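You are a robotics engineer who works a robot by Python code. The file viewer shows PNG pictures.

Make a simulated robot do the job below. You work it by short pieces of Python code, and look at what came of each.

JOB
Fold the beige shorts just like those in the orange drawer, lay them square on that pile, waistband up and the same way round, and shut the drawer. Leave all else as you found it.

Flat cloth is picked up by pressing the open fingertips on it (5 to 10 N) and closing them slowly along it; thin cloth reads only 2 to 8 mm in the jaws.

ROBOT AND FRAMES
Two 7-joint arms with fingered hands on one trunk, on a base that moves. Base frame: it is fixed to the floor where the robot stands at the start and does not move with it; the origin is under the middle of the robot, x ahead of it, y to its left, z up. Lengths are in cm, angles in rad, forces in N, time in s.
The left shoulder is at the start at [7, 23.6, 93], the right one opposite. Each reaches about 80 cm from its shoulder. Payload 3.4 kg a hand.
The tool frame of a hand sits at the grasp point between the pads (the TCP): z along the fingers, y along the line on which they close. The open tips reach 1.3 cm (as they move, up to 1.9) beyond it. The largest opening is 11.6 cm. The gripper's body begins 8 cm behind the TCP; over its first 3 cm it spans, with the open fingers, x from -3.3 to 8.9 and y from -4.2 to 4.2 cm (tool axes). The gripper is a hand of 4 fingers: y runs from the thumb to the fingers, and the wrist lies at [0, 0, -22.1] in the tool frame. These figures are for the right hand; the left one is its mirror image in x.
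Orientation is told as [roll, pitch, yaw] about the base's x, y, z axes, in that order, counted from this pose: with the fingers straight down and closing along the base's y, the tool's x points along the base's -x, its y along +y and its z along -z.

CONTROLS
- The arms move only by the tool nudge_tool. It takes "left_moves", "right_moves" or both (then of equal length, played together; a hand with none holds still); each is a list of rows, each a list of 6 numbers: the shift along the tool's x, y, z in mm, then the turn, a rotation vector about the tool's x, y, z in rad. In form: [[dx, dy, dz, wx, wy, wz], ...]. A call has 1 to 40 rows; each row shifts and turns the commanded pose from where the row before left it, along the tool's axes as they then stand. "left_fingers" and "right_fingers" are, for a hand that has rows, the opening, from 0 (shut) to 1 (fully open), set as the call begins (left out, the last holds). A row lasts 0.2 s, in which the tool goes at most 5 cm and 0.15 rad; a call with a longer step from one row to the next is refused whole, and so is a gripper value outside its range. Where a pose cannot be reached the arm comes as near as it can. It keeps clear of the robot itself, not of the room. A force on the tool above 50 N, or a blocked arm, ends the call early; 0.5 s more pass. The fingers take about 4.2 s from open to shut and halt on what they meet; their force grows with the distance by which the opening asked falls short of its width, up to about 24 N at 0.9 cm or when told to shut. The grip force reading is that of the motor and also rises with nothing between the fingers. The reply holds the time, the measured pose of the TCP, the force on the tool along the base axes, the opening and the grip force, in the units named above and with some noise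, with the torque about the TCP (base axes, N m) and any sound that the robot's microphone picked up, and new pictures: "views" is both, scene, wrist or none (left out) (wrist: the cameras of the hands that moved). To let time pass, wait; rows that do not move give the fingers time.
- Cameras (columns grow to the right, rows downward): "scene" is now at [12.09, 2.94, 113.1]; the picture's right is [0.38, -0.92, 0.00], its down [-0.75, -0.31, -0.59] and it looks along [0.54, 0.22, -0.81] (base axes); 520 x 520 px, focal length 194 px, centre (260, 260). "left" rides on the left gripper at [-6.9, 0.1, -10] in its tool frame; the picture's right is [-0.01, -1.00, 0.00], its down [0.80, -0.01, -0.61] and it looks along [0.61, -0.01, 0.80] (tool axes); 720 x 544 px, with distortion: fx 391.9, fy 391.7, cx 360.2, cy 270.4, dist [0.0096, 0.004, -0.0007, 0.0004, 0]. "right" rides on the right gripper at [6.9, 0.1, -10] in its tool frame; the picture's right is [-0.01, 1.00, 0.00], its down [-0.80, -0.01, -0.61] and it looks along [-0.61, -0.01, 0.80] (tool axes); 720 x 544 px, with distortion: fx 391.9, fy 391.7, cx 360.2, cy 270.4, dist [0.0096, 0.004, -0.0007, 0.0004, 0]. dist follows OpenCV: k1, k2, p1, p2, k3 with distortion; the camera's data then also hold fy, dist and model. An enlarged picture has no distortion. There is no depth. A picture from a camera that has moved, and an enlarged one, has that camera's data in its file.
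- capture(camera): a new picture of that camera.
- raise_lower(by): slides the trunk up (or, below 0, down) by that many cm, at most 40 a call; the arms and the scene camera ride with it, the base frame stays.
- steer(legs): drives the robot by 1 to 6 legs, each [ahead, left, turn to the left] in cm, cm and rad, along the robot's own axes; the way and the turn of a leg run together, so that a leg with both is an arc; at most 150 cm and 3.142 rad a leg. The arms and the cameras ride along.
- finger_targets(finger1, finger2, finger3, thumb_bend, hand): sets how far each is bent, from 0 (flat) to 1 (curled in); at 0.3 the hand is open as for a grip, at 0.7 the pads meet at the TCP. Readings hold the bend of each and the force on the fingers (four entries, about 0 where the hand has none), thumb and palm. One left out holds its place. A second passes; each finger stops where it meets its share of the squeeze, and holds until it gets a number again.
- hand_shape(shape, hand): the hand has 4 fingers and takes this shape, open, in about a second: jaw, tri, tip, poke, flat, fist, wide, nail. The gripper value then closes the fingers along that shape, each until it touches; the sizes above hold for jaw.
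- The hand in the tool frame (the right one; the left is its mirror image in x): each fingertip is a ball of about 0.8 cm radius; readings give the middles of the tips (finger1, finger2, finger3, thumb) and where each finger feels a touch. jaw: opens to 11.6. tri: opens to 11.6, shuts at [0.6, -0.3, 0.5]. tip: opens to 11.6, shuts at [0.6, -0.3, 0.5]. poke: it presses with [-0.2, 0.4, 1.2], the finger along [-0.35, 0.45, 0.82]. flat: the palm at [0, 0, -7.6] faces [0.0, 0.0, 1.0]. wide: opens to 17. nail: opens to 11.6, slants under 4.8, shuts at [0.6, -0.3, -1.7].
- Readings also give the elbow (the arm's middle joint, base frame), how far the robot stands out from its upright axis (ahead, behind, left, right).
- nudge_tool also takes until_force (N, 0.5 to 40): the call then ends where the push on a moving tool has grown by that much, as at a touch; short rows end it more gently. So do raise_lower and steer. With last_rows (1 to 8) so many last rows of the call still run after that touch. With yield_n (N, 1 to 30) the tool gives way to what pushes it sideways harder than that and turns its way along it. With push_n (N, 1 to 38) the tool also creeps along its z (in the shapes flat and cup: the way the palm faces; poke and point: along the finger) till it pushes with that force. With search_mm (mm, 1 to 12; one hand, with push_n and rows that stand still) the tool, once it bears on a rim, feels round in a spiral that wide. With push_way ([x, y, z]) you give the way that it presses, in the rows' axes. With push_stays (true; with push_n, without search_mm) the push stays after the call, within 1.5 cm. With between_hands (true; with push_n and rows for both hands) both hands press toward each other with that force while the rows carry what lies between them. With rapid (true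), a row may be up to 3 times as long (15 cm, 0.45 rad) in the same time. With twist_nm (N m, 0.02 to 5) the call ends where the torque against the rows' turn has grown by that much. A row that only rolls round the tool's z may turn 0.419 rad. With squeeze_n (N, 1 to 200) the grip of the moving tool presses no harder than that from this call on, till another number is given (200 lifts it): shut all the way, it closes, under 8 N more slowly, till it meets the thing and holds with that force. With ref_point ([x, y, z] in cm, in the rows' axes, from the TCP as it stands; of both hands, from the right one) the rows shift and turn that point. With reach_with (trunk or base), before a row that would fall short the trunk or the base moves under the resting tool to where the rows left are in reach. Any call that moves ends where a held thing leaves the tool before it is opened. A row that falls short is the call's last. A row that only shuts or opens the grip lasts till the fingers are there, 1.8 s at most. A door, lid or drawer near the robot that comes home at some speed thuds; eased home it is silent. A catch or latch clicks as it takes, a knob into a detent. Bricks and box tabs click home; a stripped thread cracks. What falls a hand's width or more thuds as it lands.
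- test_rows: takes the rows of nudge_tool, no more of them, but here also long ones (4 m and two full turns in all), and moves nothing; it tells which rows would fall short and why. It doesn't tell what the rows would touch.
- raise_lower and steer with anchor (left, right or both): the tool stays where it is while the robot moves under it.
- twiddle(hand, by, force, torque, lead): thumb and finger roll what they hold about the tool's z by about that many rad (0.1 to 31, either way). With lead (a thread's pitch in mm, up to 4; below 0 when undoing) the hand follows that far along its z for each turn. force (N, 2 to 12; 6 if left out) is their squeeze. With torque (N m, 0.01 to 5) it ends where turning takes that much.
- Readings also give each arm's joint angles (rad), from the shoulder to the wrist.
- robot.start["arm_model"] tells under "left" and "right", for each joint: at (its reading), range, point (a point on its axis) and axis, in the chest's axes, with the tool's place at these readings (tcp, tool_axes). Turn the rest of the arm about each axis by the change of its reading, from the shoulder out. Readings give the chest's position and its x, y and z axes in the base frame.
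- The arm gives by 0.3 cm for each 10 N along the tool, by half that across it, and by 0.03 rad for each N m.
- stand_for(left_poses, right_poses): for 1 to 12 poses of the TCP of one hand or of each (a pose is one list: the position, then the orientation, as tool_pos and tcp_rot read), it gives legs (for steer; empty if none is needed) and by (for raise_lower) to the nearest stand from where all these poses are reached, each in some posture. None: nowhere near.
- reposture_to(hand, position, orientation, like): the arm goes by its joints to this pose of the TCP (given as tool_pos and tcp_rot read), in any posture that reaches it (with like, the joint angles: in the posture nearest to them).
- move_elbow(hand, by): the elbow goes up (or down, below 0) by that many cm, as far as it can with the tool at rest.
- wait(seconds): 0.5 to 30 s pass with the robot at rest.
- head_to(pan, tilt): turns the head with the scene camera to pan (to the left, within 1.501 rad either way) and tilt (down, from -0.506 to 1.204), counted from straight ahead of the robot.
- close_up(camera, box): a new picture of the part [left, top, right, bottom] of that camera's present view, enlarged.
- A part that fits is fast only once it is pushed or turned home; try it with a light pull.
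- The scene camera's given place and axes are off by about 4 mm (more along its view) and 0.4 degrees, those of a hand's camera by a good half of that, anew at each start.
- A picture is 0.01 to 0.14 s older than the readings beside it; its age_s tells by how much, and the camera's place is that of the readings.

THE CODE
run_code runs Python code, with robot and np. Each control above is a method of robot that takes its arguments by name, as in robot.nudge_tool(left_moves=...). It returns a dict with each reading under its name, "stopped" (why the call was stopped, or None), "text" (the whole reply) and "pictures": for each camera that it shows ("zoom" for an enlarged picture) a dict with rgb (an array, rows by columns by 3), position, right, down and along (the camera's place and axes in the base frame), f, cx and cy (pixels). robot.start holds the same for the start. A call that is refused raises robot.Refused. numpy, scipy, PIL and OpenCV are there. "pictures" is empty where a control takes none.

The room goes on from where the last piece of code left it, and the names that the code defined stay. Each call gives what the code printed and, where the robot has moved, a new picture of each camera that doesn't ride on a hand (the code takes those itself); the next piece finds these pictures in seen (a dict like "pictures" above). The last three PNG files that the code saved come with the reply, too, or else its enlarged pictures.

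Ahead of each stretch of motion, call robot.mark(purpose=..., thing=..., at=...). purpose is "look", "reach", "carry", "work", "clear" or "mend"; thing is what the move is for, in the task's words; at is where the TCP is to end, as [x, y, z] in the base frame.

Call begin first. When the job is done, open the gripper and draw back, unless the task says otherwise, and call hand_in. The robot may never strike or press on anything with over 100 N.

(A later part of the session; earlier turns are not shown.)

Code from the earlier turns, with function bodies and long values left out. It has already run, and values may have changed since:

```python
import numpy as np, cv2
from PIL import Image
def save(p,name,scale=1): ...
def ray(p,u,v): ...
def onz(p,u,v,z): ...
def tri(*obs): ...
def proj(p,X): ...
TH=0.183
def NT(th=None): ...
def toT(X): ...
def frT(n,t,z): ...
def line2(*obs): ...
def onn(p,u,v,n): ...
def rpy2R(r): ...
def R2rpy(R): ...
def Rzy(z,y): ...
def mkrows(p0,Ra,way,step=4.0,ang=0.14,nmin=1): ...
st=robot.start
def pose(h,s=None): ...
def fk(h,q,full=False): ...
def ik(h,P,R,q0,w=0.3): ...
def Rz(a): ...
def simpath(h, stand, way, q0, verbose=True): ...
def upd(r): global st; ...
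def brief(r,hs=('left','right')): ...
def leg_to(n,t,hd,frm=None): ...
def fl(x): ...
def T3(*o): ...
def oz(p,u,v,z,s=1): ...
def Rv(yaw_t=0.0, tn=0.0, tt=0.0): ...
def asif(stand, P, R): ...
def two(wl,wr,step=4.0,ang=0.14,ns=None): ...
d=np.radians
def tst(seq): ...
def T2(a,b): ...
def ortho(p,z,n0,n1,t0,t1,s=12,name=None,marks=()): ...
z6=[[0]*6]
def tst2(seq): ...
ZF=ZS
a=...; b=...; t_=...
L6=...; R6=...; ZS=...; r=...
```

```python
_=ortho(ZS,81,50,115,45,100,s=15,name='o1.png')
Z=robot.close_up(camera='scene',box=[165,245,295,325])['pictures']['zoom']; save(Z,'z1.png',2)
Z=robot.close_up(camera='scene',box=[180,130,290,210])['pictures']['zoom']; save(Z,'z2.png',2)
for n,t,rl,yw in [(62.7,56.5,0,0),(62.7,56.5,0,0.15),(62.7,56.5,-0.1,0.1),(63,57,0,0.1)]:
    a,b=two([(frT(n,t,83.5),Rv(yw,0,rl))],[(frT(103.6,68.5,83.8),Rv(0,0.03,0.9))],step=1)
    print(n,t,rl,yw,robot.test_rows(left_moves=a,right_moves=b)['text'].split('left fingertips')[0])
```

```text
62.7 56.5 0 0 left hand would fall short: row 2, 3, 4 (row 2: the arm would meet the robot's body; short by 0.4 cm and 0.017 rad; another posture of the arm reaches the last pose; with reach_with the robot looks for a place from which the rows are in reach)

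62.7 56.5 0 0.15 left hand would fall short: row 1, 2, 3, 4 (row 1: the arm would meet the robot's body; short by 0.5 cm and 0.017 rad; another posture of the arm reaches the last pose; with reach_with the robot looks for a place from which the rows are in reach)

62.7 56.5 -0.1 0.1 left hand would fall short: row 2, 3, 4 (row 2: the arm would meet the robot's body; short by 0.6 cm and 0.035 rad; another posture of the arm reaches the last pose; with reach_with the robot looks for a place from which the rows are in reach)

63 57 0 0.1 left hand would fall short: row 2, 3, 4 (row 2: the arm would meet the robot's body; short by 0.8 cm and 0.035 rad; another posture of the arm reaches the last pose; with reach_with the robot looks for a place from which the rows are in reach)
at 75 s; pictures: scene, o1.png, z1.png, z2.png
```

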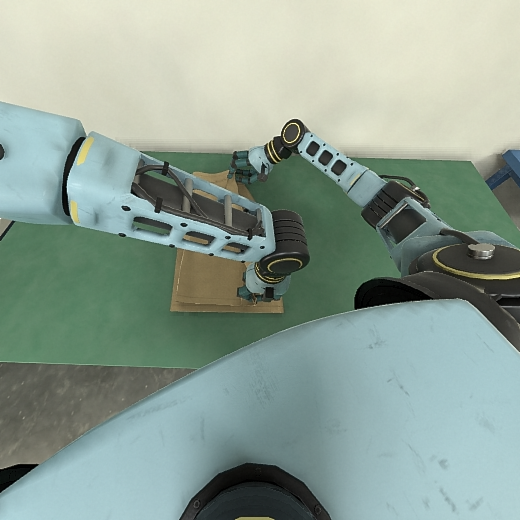

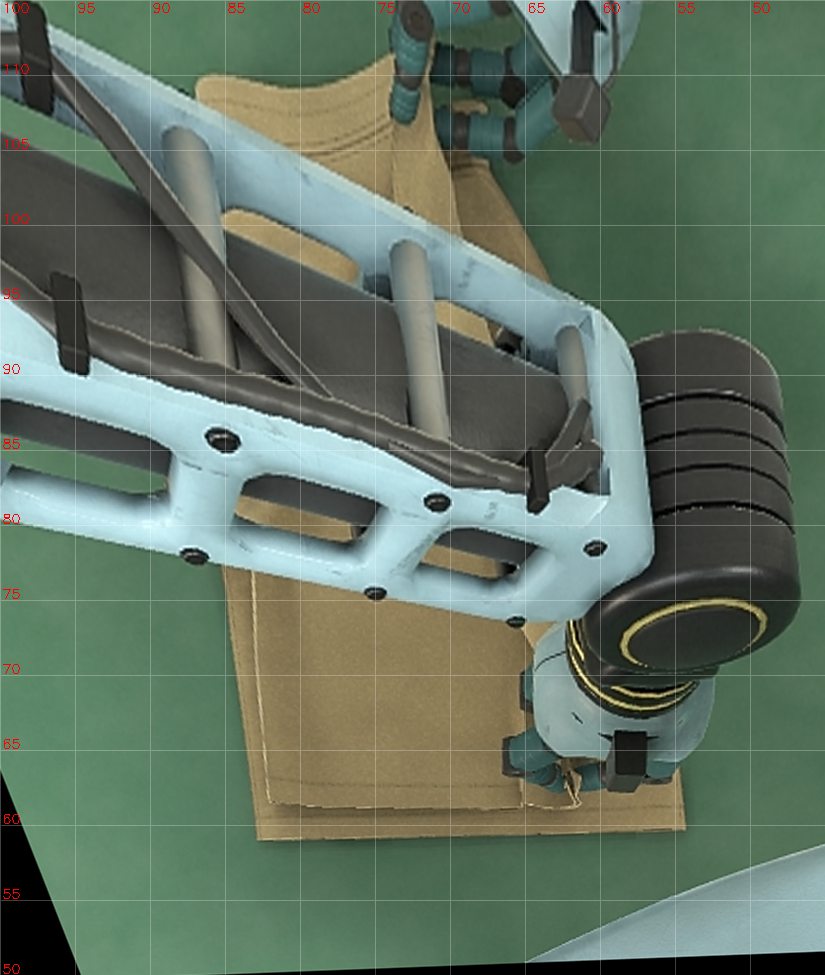

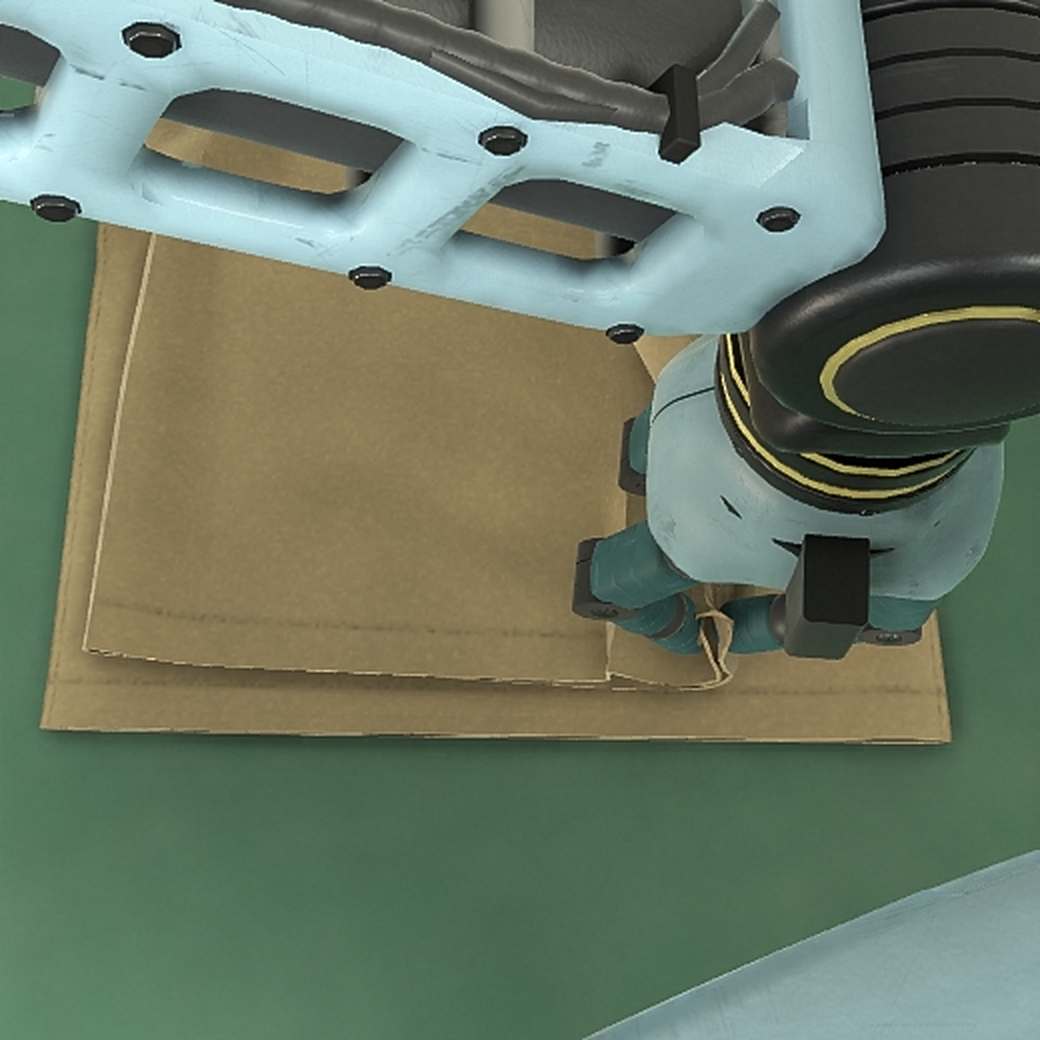

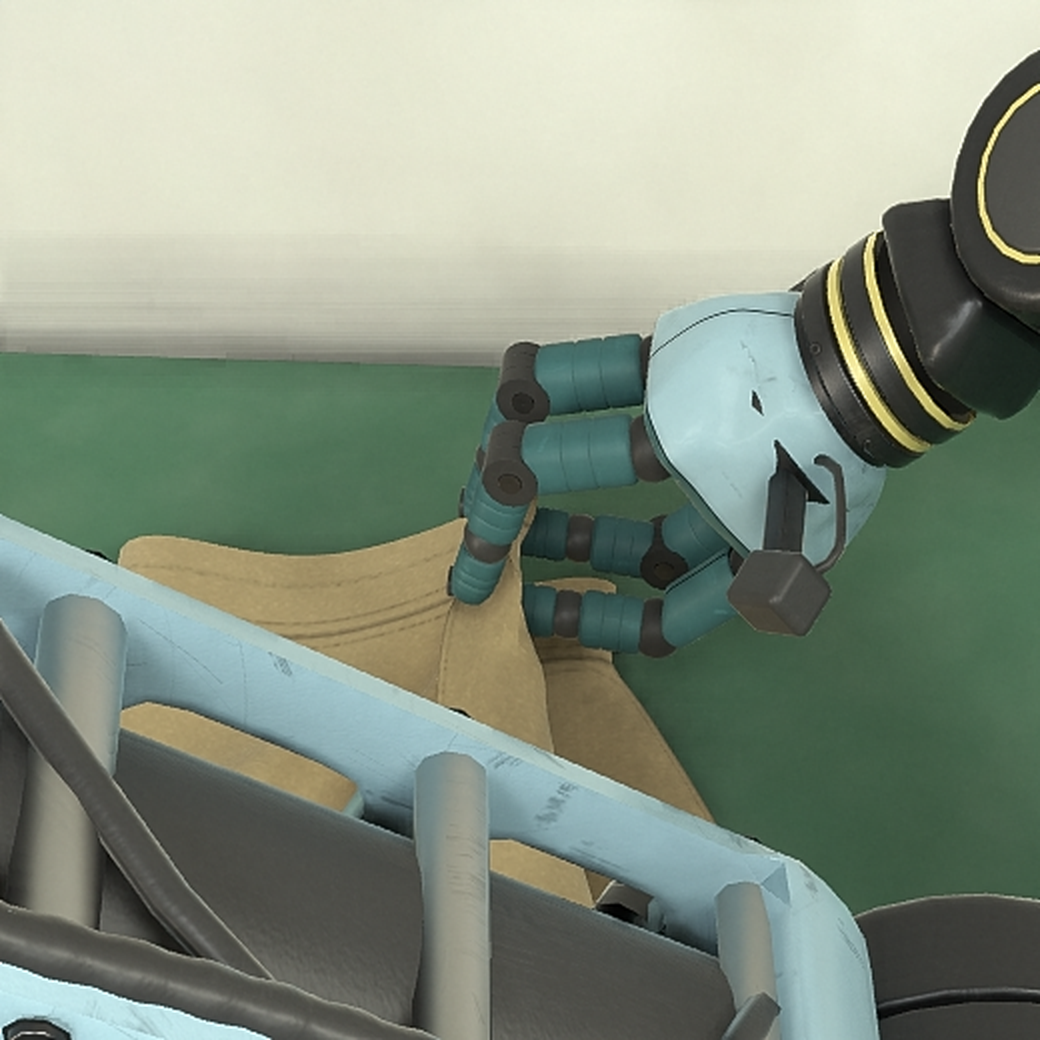

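```python
for n,t,rl in [(63.2,58.3,0),(63.4,58.8,0),(63.6,59,0),(64,59.3,0)]:
    a,b=two([(frT(n,t,83.0),Rv(0,0,rl))],[(frT(103.3,69,83.8),Rv(0,0.03,0.9))],step=1)
    t_=robot.test_rows(left_moves=a,right_moves=b)['text'];print(n,t,rl,t_.split('left fingertips')[0])
    if t_.startswith('every'): break
if t_.startswith('every'):
    r=upd(robot.nudge_tool(left_moves=a,right_moves=b));brief(r)
    robot.mark(purpose='clear',thing='beige shorts',at=fl(frT(103,63,89)))
    r=upd(robot.nudge_tool(left_moves=z6*7,right_moves=z6*7,left_fingers=0.4,right_fingers=0.35,views='wrist'));brief(r)
    L6=r['pictures']['left'];R6=r['pictures']['right']
    Image.fromarray(np.hstack([L6['rgb'],R6['rgb']])).save('lr.png')
    ZS=robot.close_up(camera='scene',box=[110,110,350,350])['pictures']['zoom']; save(ZS,'zs1.png',2)
```

```text
63.2 58.3 0 every row is in reach

t 76.1 stopped None base [26.94, 63.1, 0.677] chest z 111.17
  left ntz [63.18 58.32 83.04] rot [0.002, 0.002, 0.18] F [4.6, 2.8, 0.5] w 0.07 gf 24.5 q [ 2.15 -0.32 -2.    1.91  2.01 -0.87  3.02] elb [ 57.43  81.71 124.  ]
  right ntz [103.19  69.05  83.79] rot [0.902, -0.026, 0.173] F [-3.3, -2.0, -1.2] w 0.27 gf 24.2 q [ 0.82  0.74 -0.76  1.24  1.71 -1.01 -1.02] elb [78.55 32.65 98.1 ]
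t 78.7 stopped None base [26.94, 63.1, 0.677] chest z 111.17
  left ntz [63.18 58.31 83.06] rot [0.0, 0.003, 0.18] F [0.0, -0.2, -0.2] w 4.59 gf 0.0 q [ 2.15 -0.32 -2.    1.91  2.01 -0.87  3.02] elb [ 57.55  81.79 124.  ]
  right ntz [103.18  69.08  83.79] rot [0.902, -0.026, 0.174] F [1.5, 0.6, -0.7] w 4.11 gf 0.1 q [ 0.82  0.74 -0.76  1.24  1.71 -1.01 -1.02] elb [78.57 32.75 98.1 ]
at 79 s; pictures: scene, lr.png, zs1.png
```

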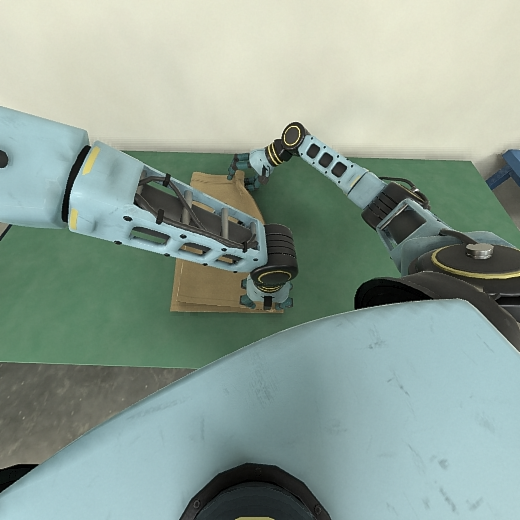

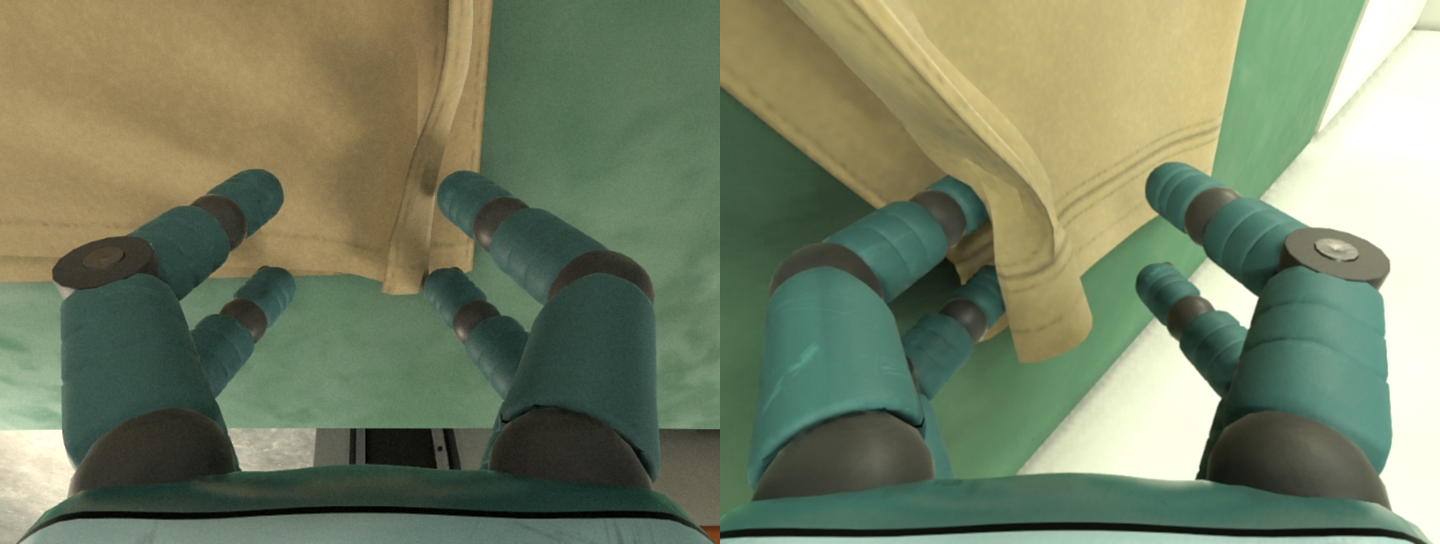

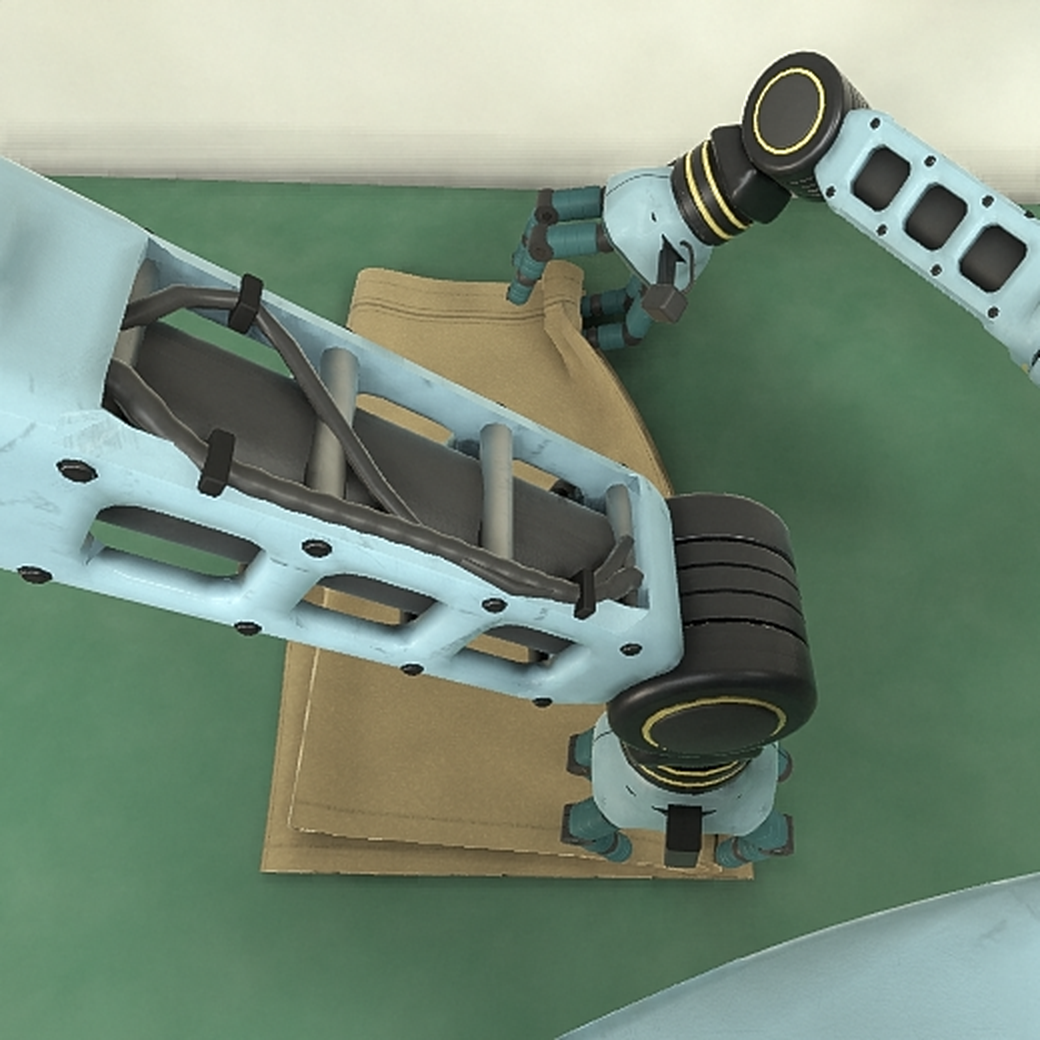

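```python
S2_=(30,72,111,0.0)
RL2=Rv(-np.pi/2);RR2=Rv(np.pi/2)
la=asif(S2_,frT(80,93,95),RL2);rb=asif(S2_,frT(80,51,95),RR2)
print(toT(la[0]),toT(rb[0]))
wl=[(frT(63.4,58.8,88),Rv()),(frT(66,68,93),Rv(-0.3)),la]
wr=[(frT(103.2,64,85.5),Rv(0,0.03,0.9)),(frT(101,59,92),Rv(0.3,0.05,0.6)),rb]
a,b=two(wl,wr,step=4,ns=[3,0,0]);print(len(a))
t_=robot.test_rows(left_moves=a,right_moves=b)['text'];print(t_.split('left fingertips')[0])
if t_.startswith('every'):
    r=upd(robot.nudge_tool(left_moves=a,right_moves=b,left_fingers=0.62,right_fingers=0.62));brief(r)
    robot.mark(purpose='reach',thing='beige shorts, crosswise fold line',at=fl(frT(81.3,61.5,82)))
    r=upd(robot.steer(legs=[leg_to(30,72,TH)]));brief(r)
    r=upd(robot.head_to(pan=0,tilt=0.95))
    ZS=robot.close_up(camera='scene',box=[160,140,360,340])['pictures']['zoom']; save(ZS,'zs1.png',2)
    _=ortho(ZS,80.8,50,115,45,100,s=15,name='o1.png')
```

```text
[72.69 99.26 95.17] [92.43 62.18 95.17]
21
every row is in reach

t 83.7 stopped None base [26.94, 63.1, 0.677] chest z 111.28
  left ntz [72.67 99.28 95.13] rot [0.002, -0.002, -0.897] F [0.0, -0.5, -0.5] w 7.28 gf 0.1 q [ 2.06  0.75 -2.03  1.65  1.91 -1.44  0.79] elb [ 42.61 105.51 120.4 ]
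  right ntz [92.48 62.34 95.29] rot [0.003, 0.003, 2.245] F [0.5, -0.4, -0.6] w 7.14 gf 0.1 q [ 1.45  0.78 -1.21  1.64  1.49 -1.85 -2.31] elb [ 82.37  34.59 109.6 ]
t 86.1 stopped None base [16.33, 76.44, 0.182] chest z 111.28
  left ntz [80.53 93.05 95.18] rot [0.004, 0.0, -1.387] F [0.2, -0.2, -0.2] w 7.28 gf 0.0 q [ 2.06  0.75 -2.03  1.65  1.91 -1.44  0.79] elb [ 56.96 112.72 120.4 ]
  right ntz [80.56 51.13 95.28] rot [0.003, 0.003, 1.752] F [-0.2, -0.5, 0.2] w 7.14 gf 0.1 q [ 1.45  0.77 -1.21  1.64  1.49 -1.85 -2.31] elb [ 58.51  31.48 109.6 ]
at 87 s; pictures: scene, zs1.png, o1.png
```

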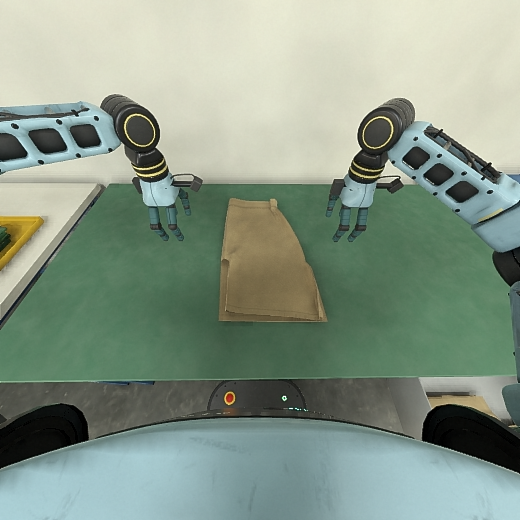

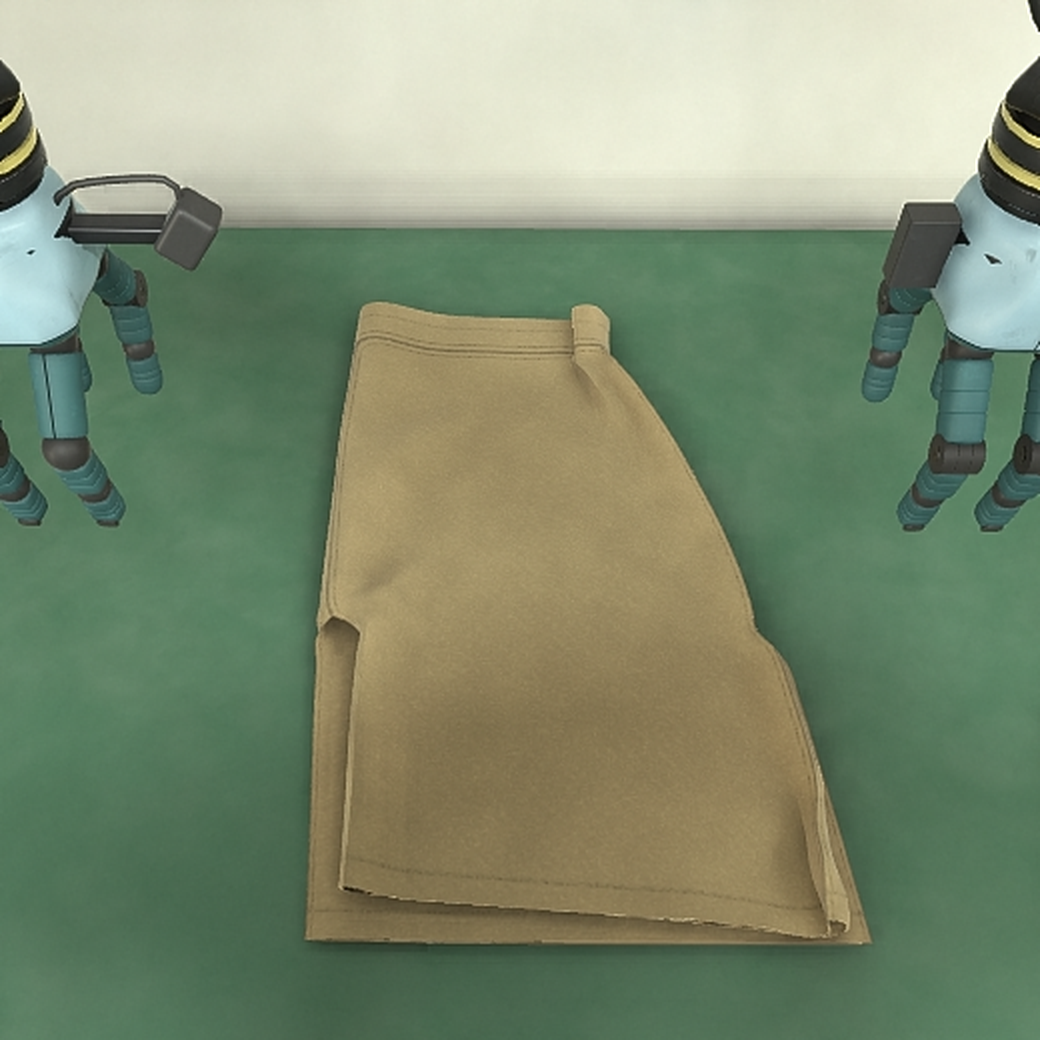

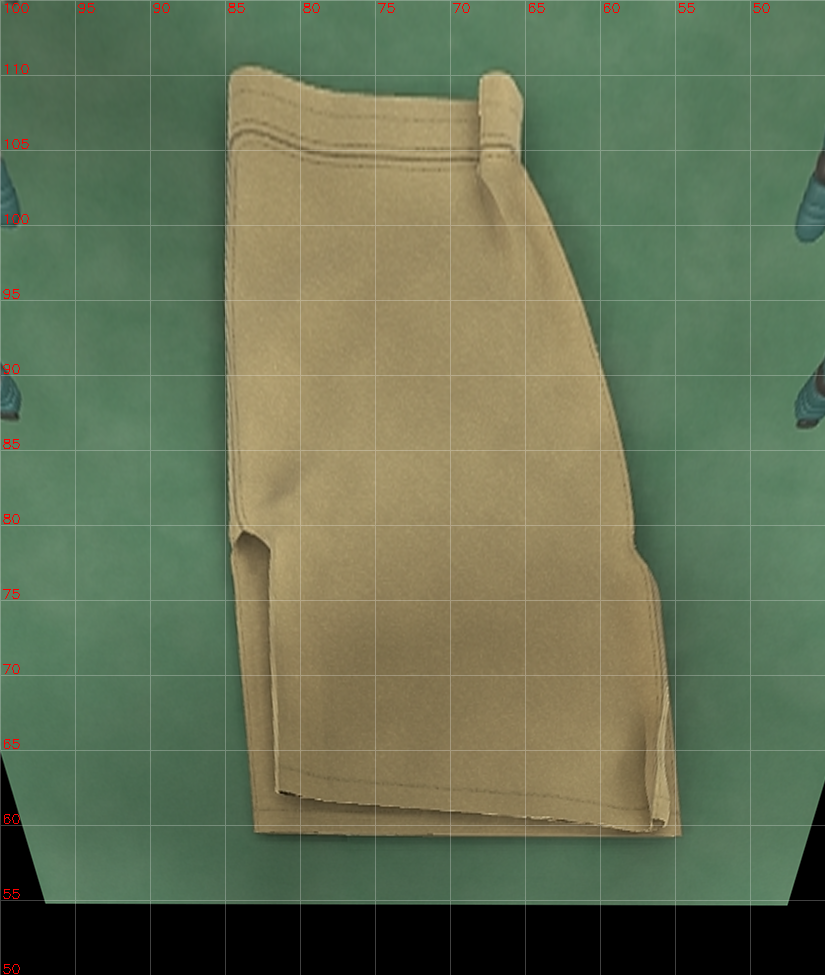

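```python
Za=robot.close_up(camera='scene',box=[222,180,302,240])['pictures']['zoom']; save(Za,'z1.png',2)
Zb=robot.close_up(camera='scene',box=[275,265,345,335])['pictures']['zoom']; save(Zb,'z2.png',2)
R7=robot.capture(camera='right')['pictures']['right'];L7=robot.capture(camera='left')['pictures']['left']
Image.fromarray(np.hstack([L7['rgb'],R7['rgb']])).save('lr.png')
```

```text
at 87 s; pictures: z1.png, z2.png, lr.png
```

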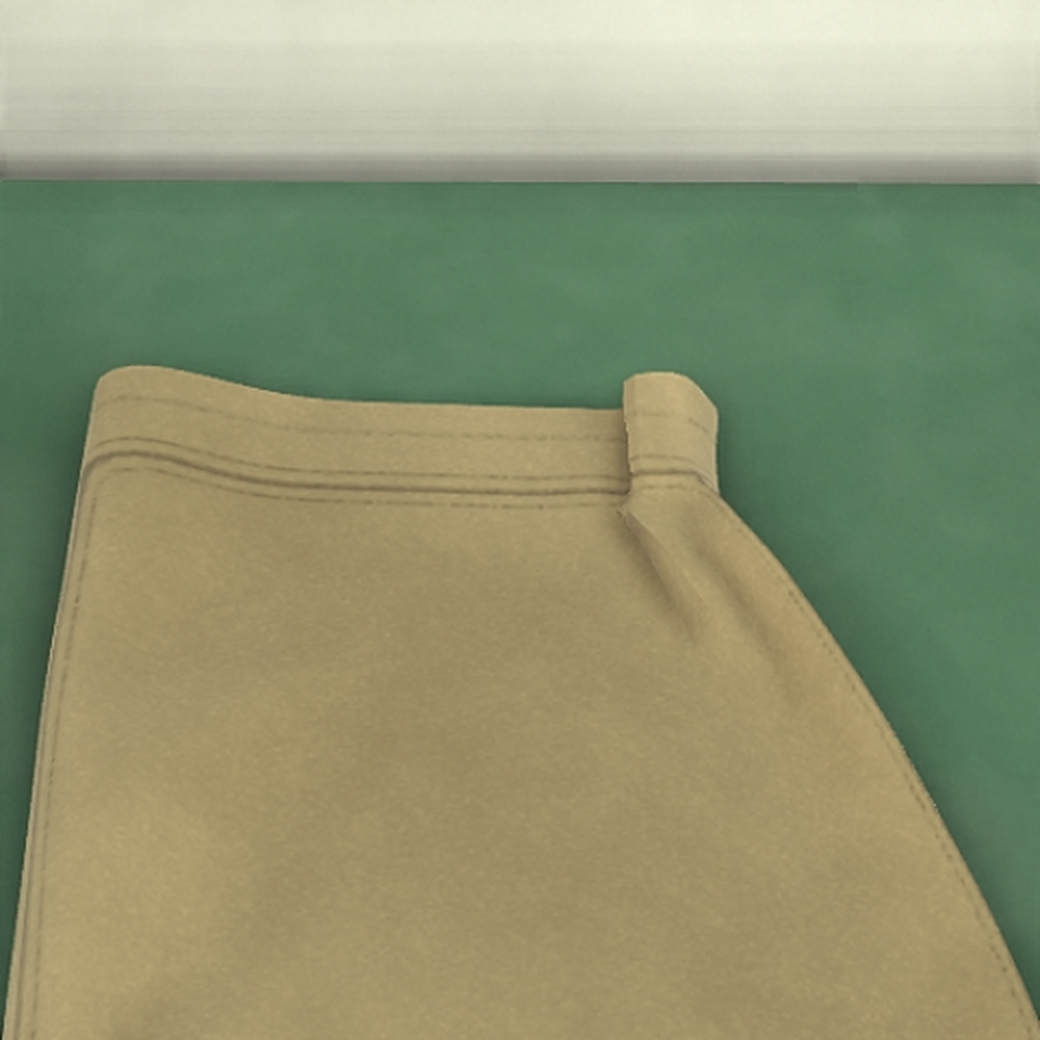

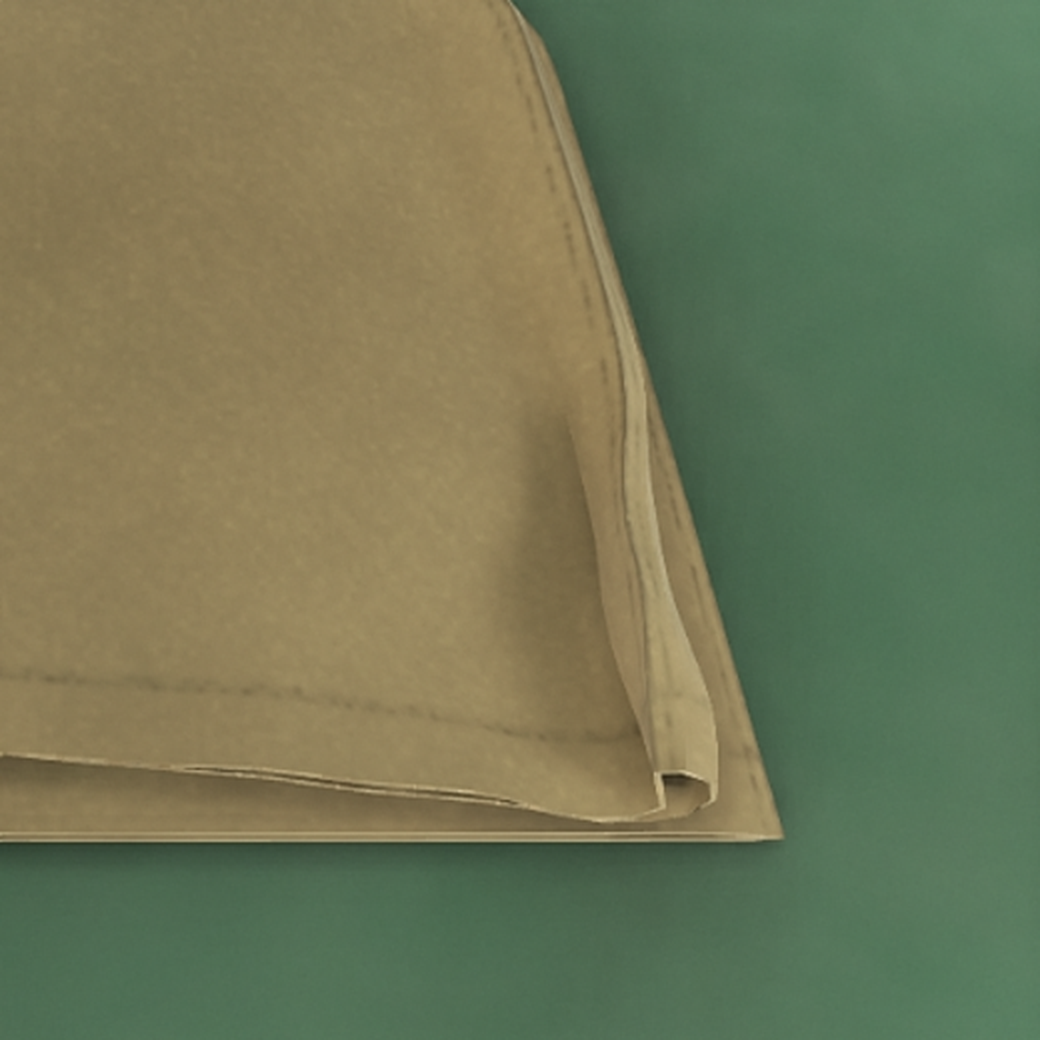

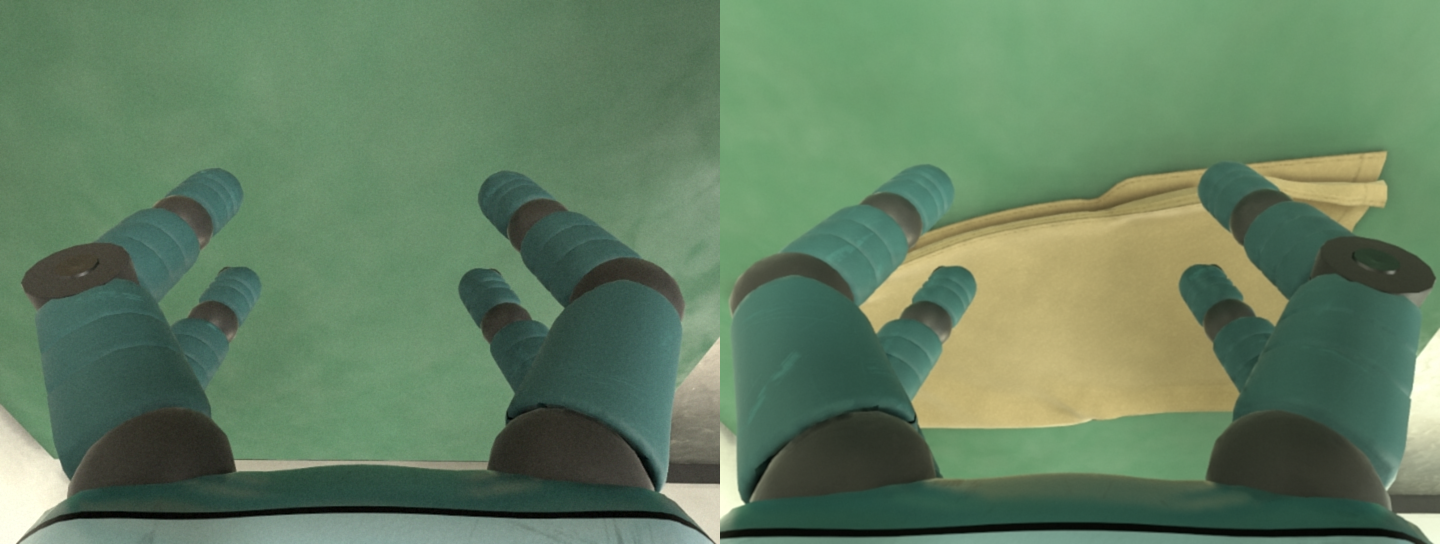

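```python
print('box',onn(ZS,900/2,205/2,80.5),onn(ZS,884/2,278/2,80.5),'camL',onn(ZS,222/2,215/2,80.5),'camR',onn(seen['scene'],403,186,80.5))
NP=81.3
a,b=two([(frT(NP,81,87),RL2),(frT(NP,80.0,83.0),RL2)],[(frT(NP,61,87),RR2),(frT(NP,62.0,82.6),RR2)],step=2.6)
t_=robot.test_rows(left_moves=a,right_moves=b)['text'];print(t_.split('left fingertips')[0])
if t_.startswith('every'):
    r=upd(robot.nudge_tool(left_moves=a,right_moves=b));brief(r)
    r=upd(robot.nudge_tool(left_moves=z6*12,right_moves=z6*12,push_n=8,views='wrist'));brief(r)
    for h in ('left','right'): print(r[h+'_finger forces'],r[h+'_fingertips'])
    L6=r['pictures']['left'];R6=r['pictures']['right']
    Image.fromarray(np.hstack([L6['rgb'],R6['rgb']])).save('lr.png')
    ZS=robot.close_up(camera='scene',box=[160,140,360,340])['pictures']['zoom']; save(ZS,'zs1.png',2)
```

```text
box [ 80.5   56.74 107.87] [ 80.5   56.38 104.43] camL [ 80.5   84.33 107.47] camR [ 80.5   41.02 106.29]
every row is in reach

t 89.7 stopped None base [16.33, 76.45, 0.182] chest z 111.29
  left ntz [81.28 79.99 83.05] rot [0.004, 0.002, -1.387] F [0.1, -0.4, 0.5] w 7.28 gf 0.2 q [ 1.79  0.35 -2.06  1.46  1.84 -1.19  1.02] elb [ 63.44 102.67 115.9 ]
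  right ntz [81.25 62.   82.6 ] rot [0.003, 0.003, 1.752] F [0.0, -0.1, 0.1] w 7.14 gf 0.1 q [ 1.26  0.48 -1.35  1.49  1.29 -1.62 -2.16] elb [ 61.64  38.53 104.2 ]
t 92.8 stopped None base [16.33, 76.45, 0.182] chest z 111.3
  left ntz [81.2  79.98 81.5 ] rot [0.002, -0.003, -1.387] F [-0.5, 1.3, 8.8] w 7.17 gf 0.0 q [ 1.76  0.34 -2.07  1.44  1.82 -1.17  1.01] elb [ 63.62 102.53 114.9 ]
  right ntz [81.22 62.   81.7 ] rot [0.002, 0.003, 1.752] F [1.6, -0.6, 7.1] w 7.24 gf 0.0 q [ 1.25  0.47 -1.36  1.48  1.28 -1.61 -2.17] elb [ 61.56  38.64 103.8 ]
[0.0, 0.0, 0.0, 0.0, 0.0, 0.1] [[-1.9, 4.41, 0.53], [1.96, 4.43, 0.51], [1.92, -4.39, 0.52], [-1.91, -4.43, 0.53]]
[0.1, 0.0, 0.1, 0.1, 0.0, 0.0] [[1.93, 4.36, 0.48], [-1.84, 4.46, 0.35], [-1.88, -4.41, 0.48], [1.94, -4.4, 0.48]]
at 93 s; pictures: scene, lr.png, zs1.png
```

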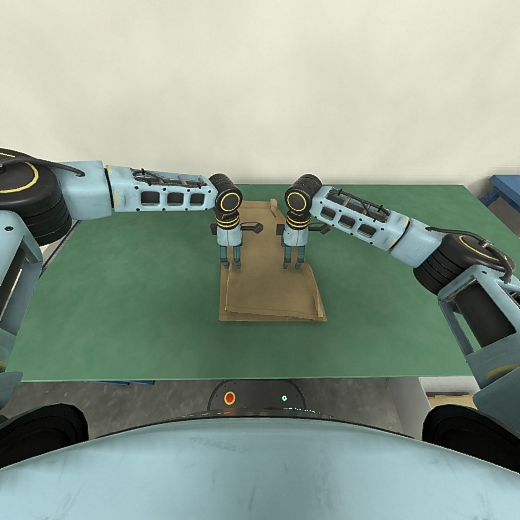

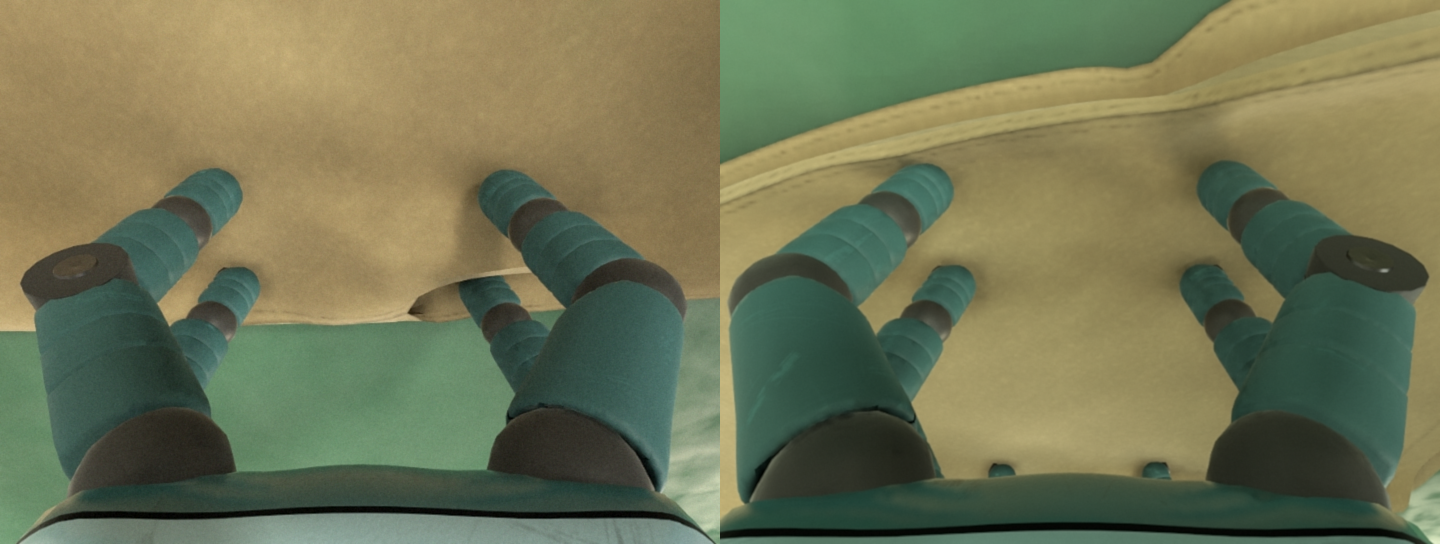

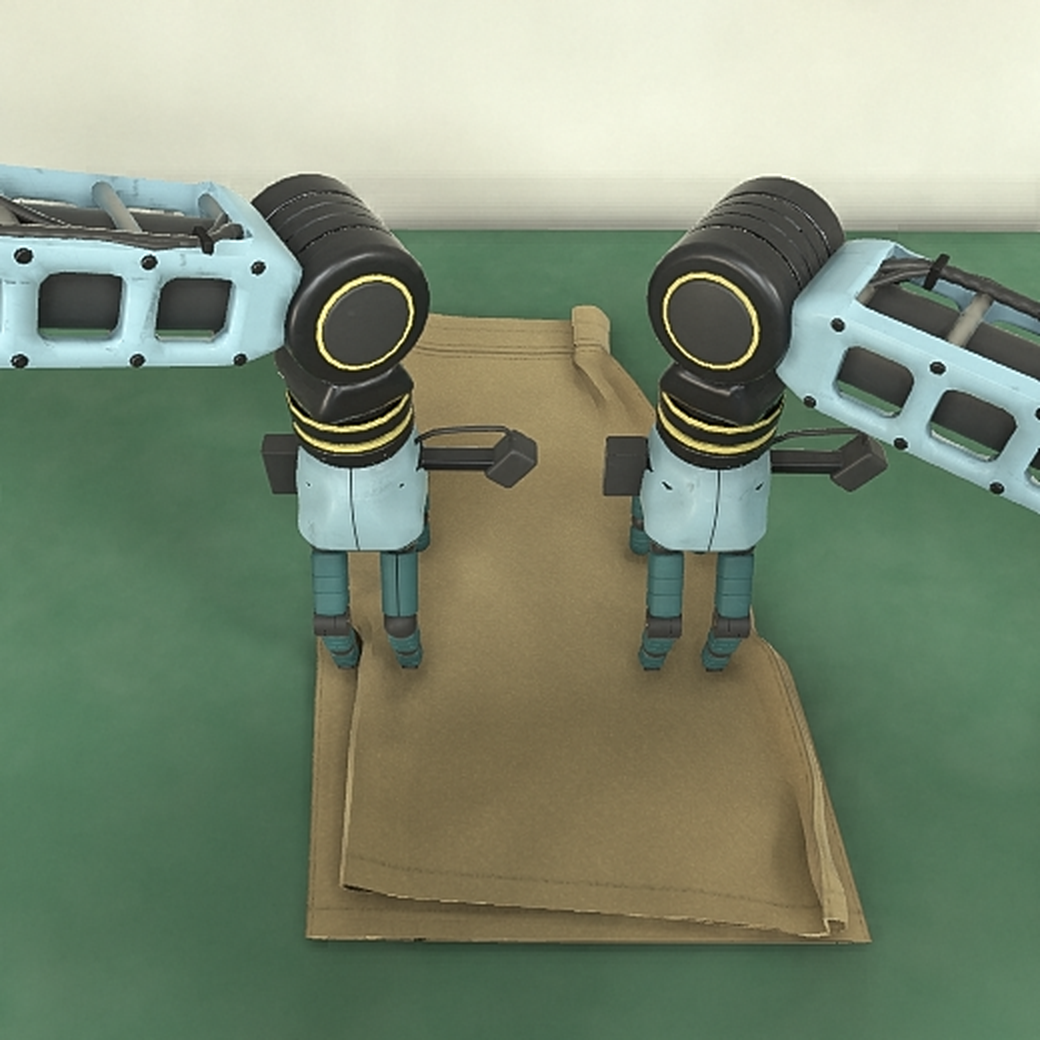

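```python
robot.mark(purpose='work',thing='beige shorts, pinch the crosswise fold',at=fl(frT(NP,62,81.7)))
r=upd(robot.nudge_tool(left_moves=z6*16,right_moves=z6*16,push_n=8,left_fingers=0,right_fingers=0,views='wrist'));brief(r)
def look(r,box=[160,140,360,340]):
    global L6,R6,ZS
    for h in ('left','right'): print(r[h+'_finger forces'],r[h+'_fingertips'])
    L6=robot.capture(camera='left')['pictures']['left'];R6=robot.capture(camera='right')['pictures']['right']
    Image.fromarray(np.hstack([L6['rgb'],R6['rgb']])).save('lr.png')
    ZS=robot.close_up(camera='scene',box=box)['pictures']['zoom']; save(ZS,'zs1.png',2)
look(r)
```

```text
t 99.8 stopped None base [16.33, 76.45, 0.182] chest z 111.3
  left ntz [81.29 79.93 81.54] rot [0.007, 0.002, -1.387] F [0.8, -0.7, 8.2] w 1.77 gf 23.8 q [ 1.76  0.34 -2.06  1.44  1.81 -1.17  1.02] elb [ 63.7  102.42 114.9 ]
  right ntz [81.2  62.   81.61] rot [-0.002, 0.002, 1.751] F [0.7, 0.3, 7.7] w 1.97 gf 24.4 q [ 1.25  0.48 -1.36  1.48  1.28 -1.6  -2.17] elb [ 61.54  38.54 103.7 ]
[0.0, 0.1, 0.0, 0.0, 0.0, 0.1] [[-1.87, 1.33, 0.09], [1.94, 2.44, 0.41], [1.91, 0.74, -0.03], [-1.89, -0.92, 0.02]]
[0.1, 0.0, 0.0, 0.0, 0.0, 0.0] [[1.93, 0.88, 0.08], [-1.88, 1.07, 0.11], [-1.87, -1.08, 0.08], [1.75, -1.19, 0.18]]
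at 100 s; pictures: scene, lr.png, zs1.png
```

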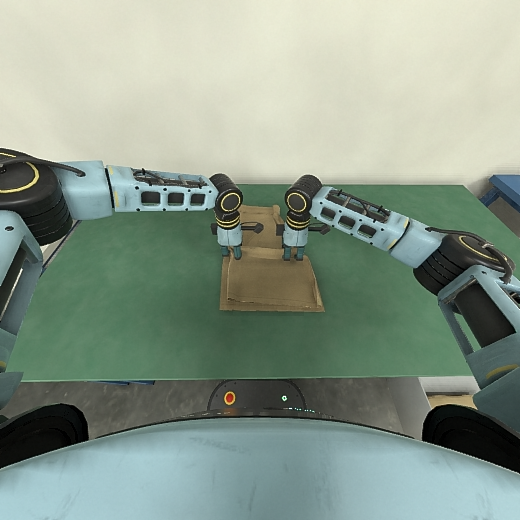

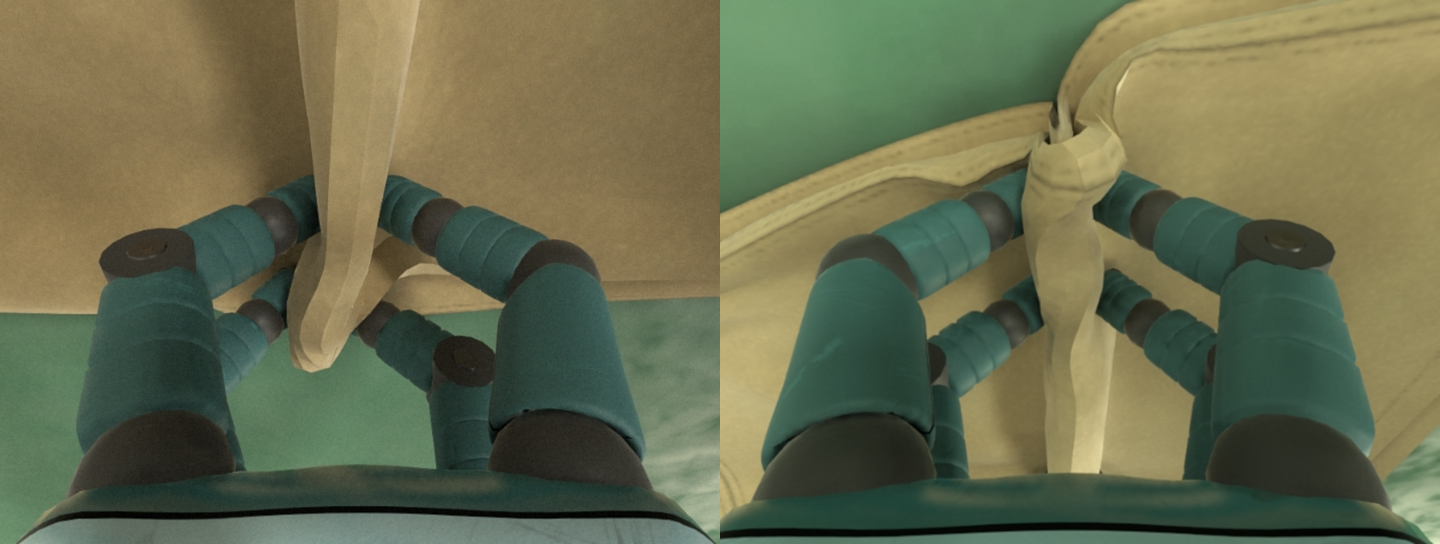

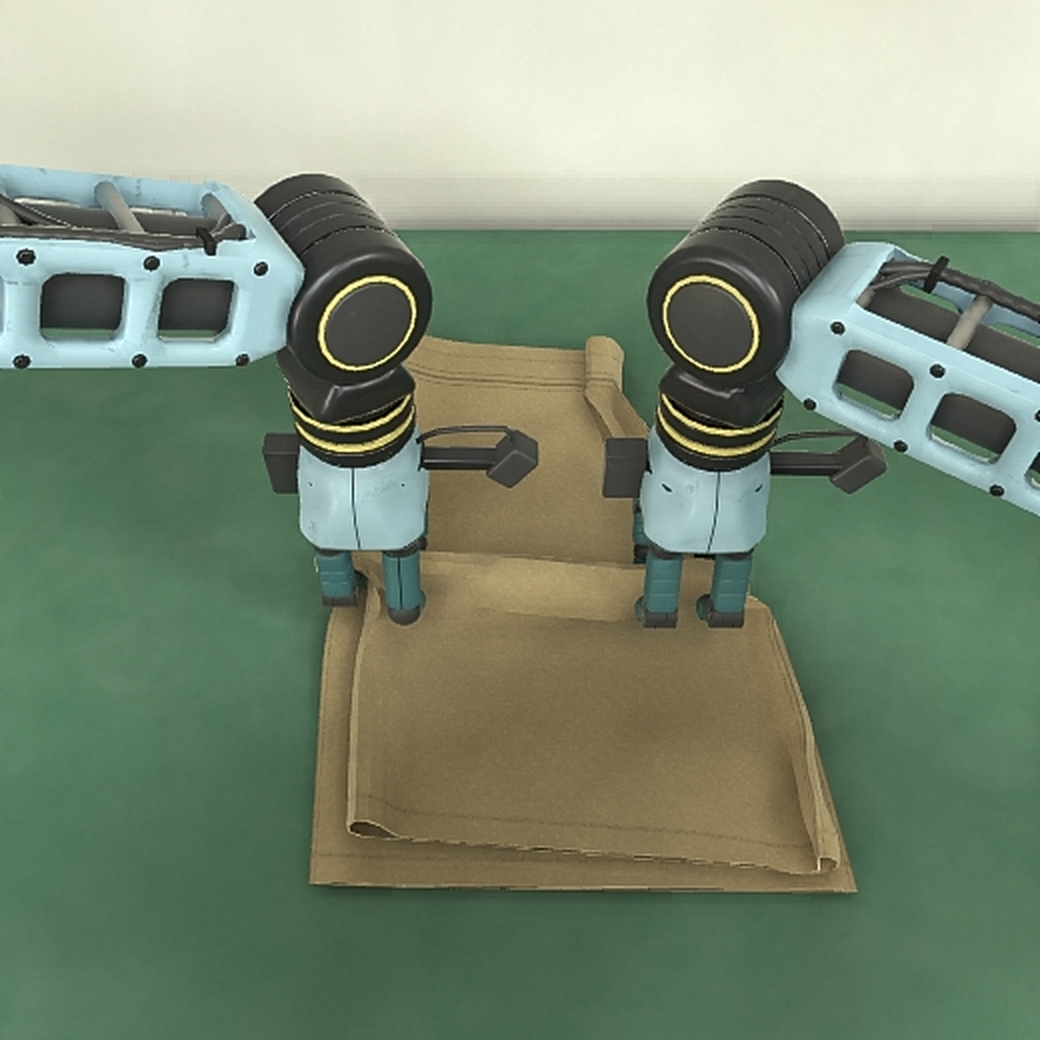

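```python
robot.mark(purpose='work',thing='beige shorts, lift by the fold line so they fold in half',at=fl(frT(NP,62,111)))
a,b=two([(frT(NP,80,88),RL2)],[(frT(NP,62,88),RR2)],step=1.0)
r=upd(robot.nudge_tool(left_moves=a,right_moves=b));brief(r);look(r)
```

```text
t 101.7 stopped None base [16.33, 76.45, 0.182] chest z 111.29
  left ntz [81.31 80.03 87.68] rot [-0.007, -0.002, -1.388] F [0.5, -1.6, -1.4] w 1.67 gf 24.0 q [ 1.85  0.38 -1.98  1.47  1.87 -1.3   1.  ] elb [ 62.98 103.47 117.4 ]
  right ntz [81.43 62.   87.62] rot [0.002, 0.0, 1.759] F [0.3, 1.7, -0.2] w 1.77 gf 23.8 q [ 1.33  0.48 -1.29  1.51  1.34 -1.72 -2.16] elb [ 62.13  38.44 106.  ]
[0.1, 0.0, 0.1, 0.0, 0.0, 0.0] [[-1.87, 1.33, 0.09], [1.95, 2.32, 0.34], [1.82, 0.67, 0.1], [-1.85, -0.86, 0.01]]
[0.1, 0.0, 0.1, 0.0, 0.0, 0.1] [[1.93, 0.88, 0.08], [-1.88, 1.07, 0.11], [-1.89, -0.97, 0.24], [1.76, -0.99, 0.21]]
at 102 s; pictures: scene, lr.png, zs1.png
```

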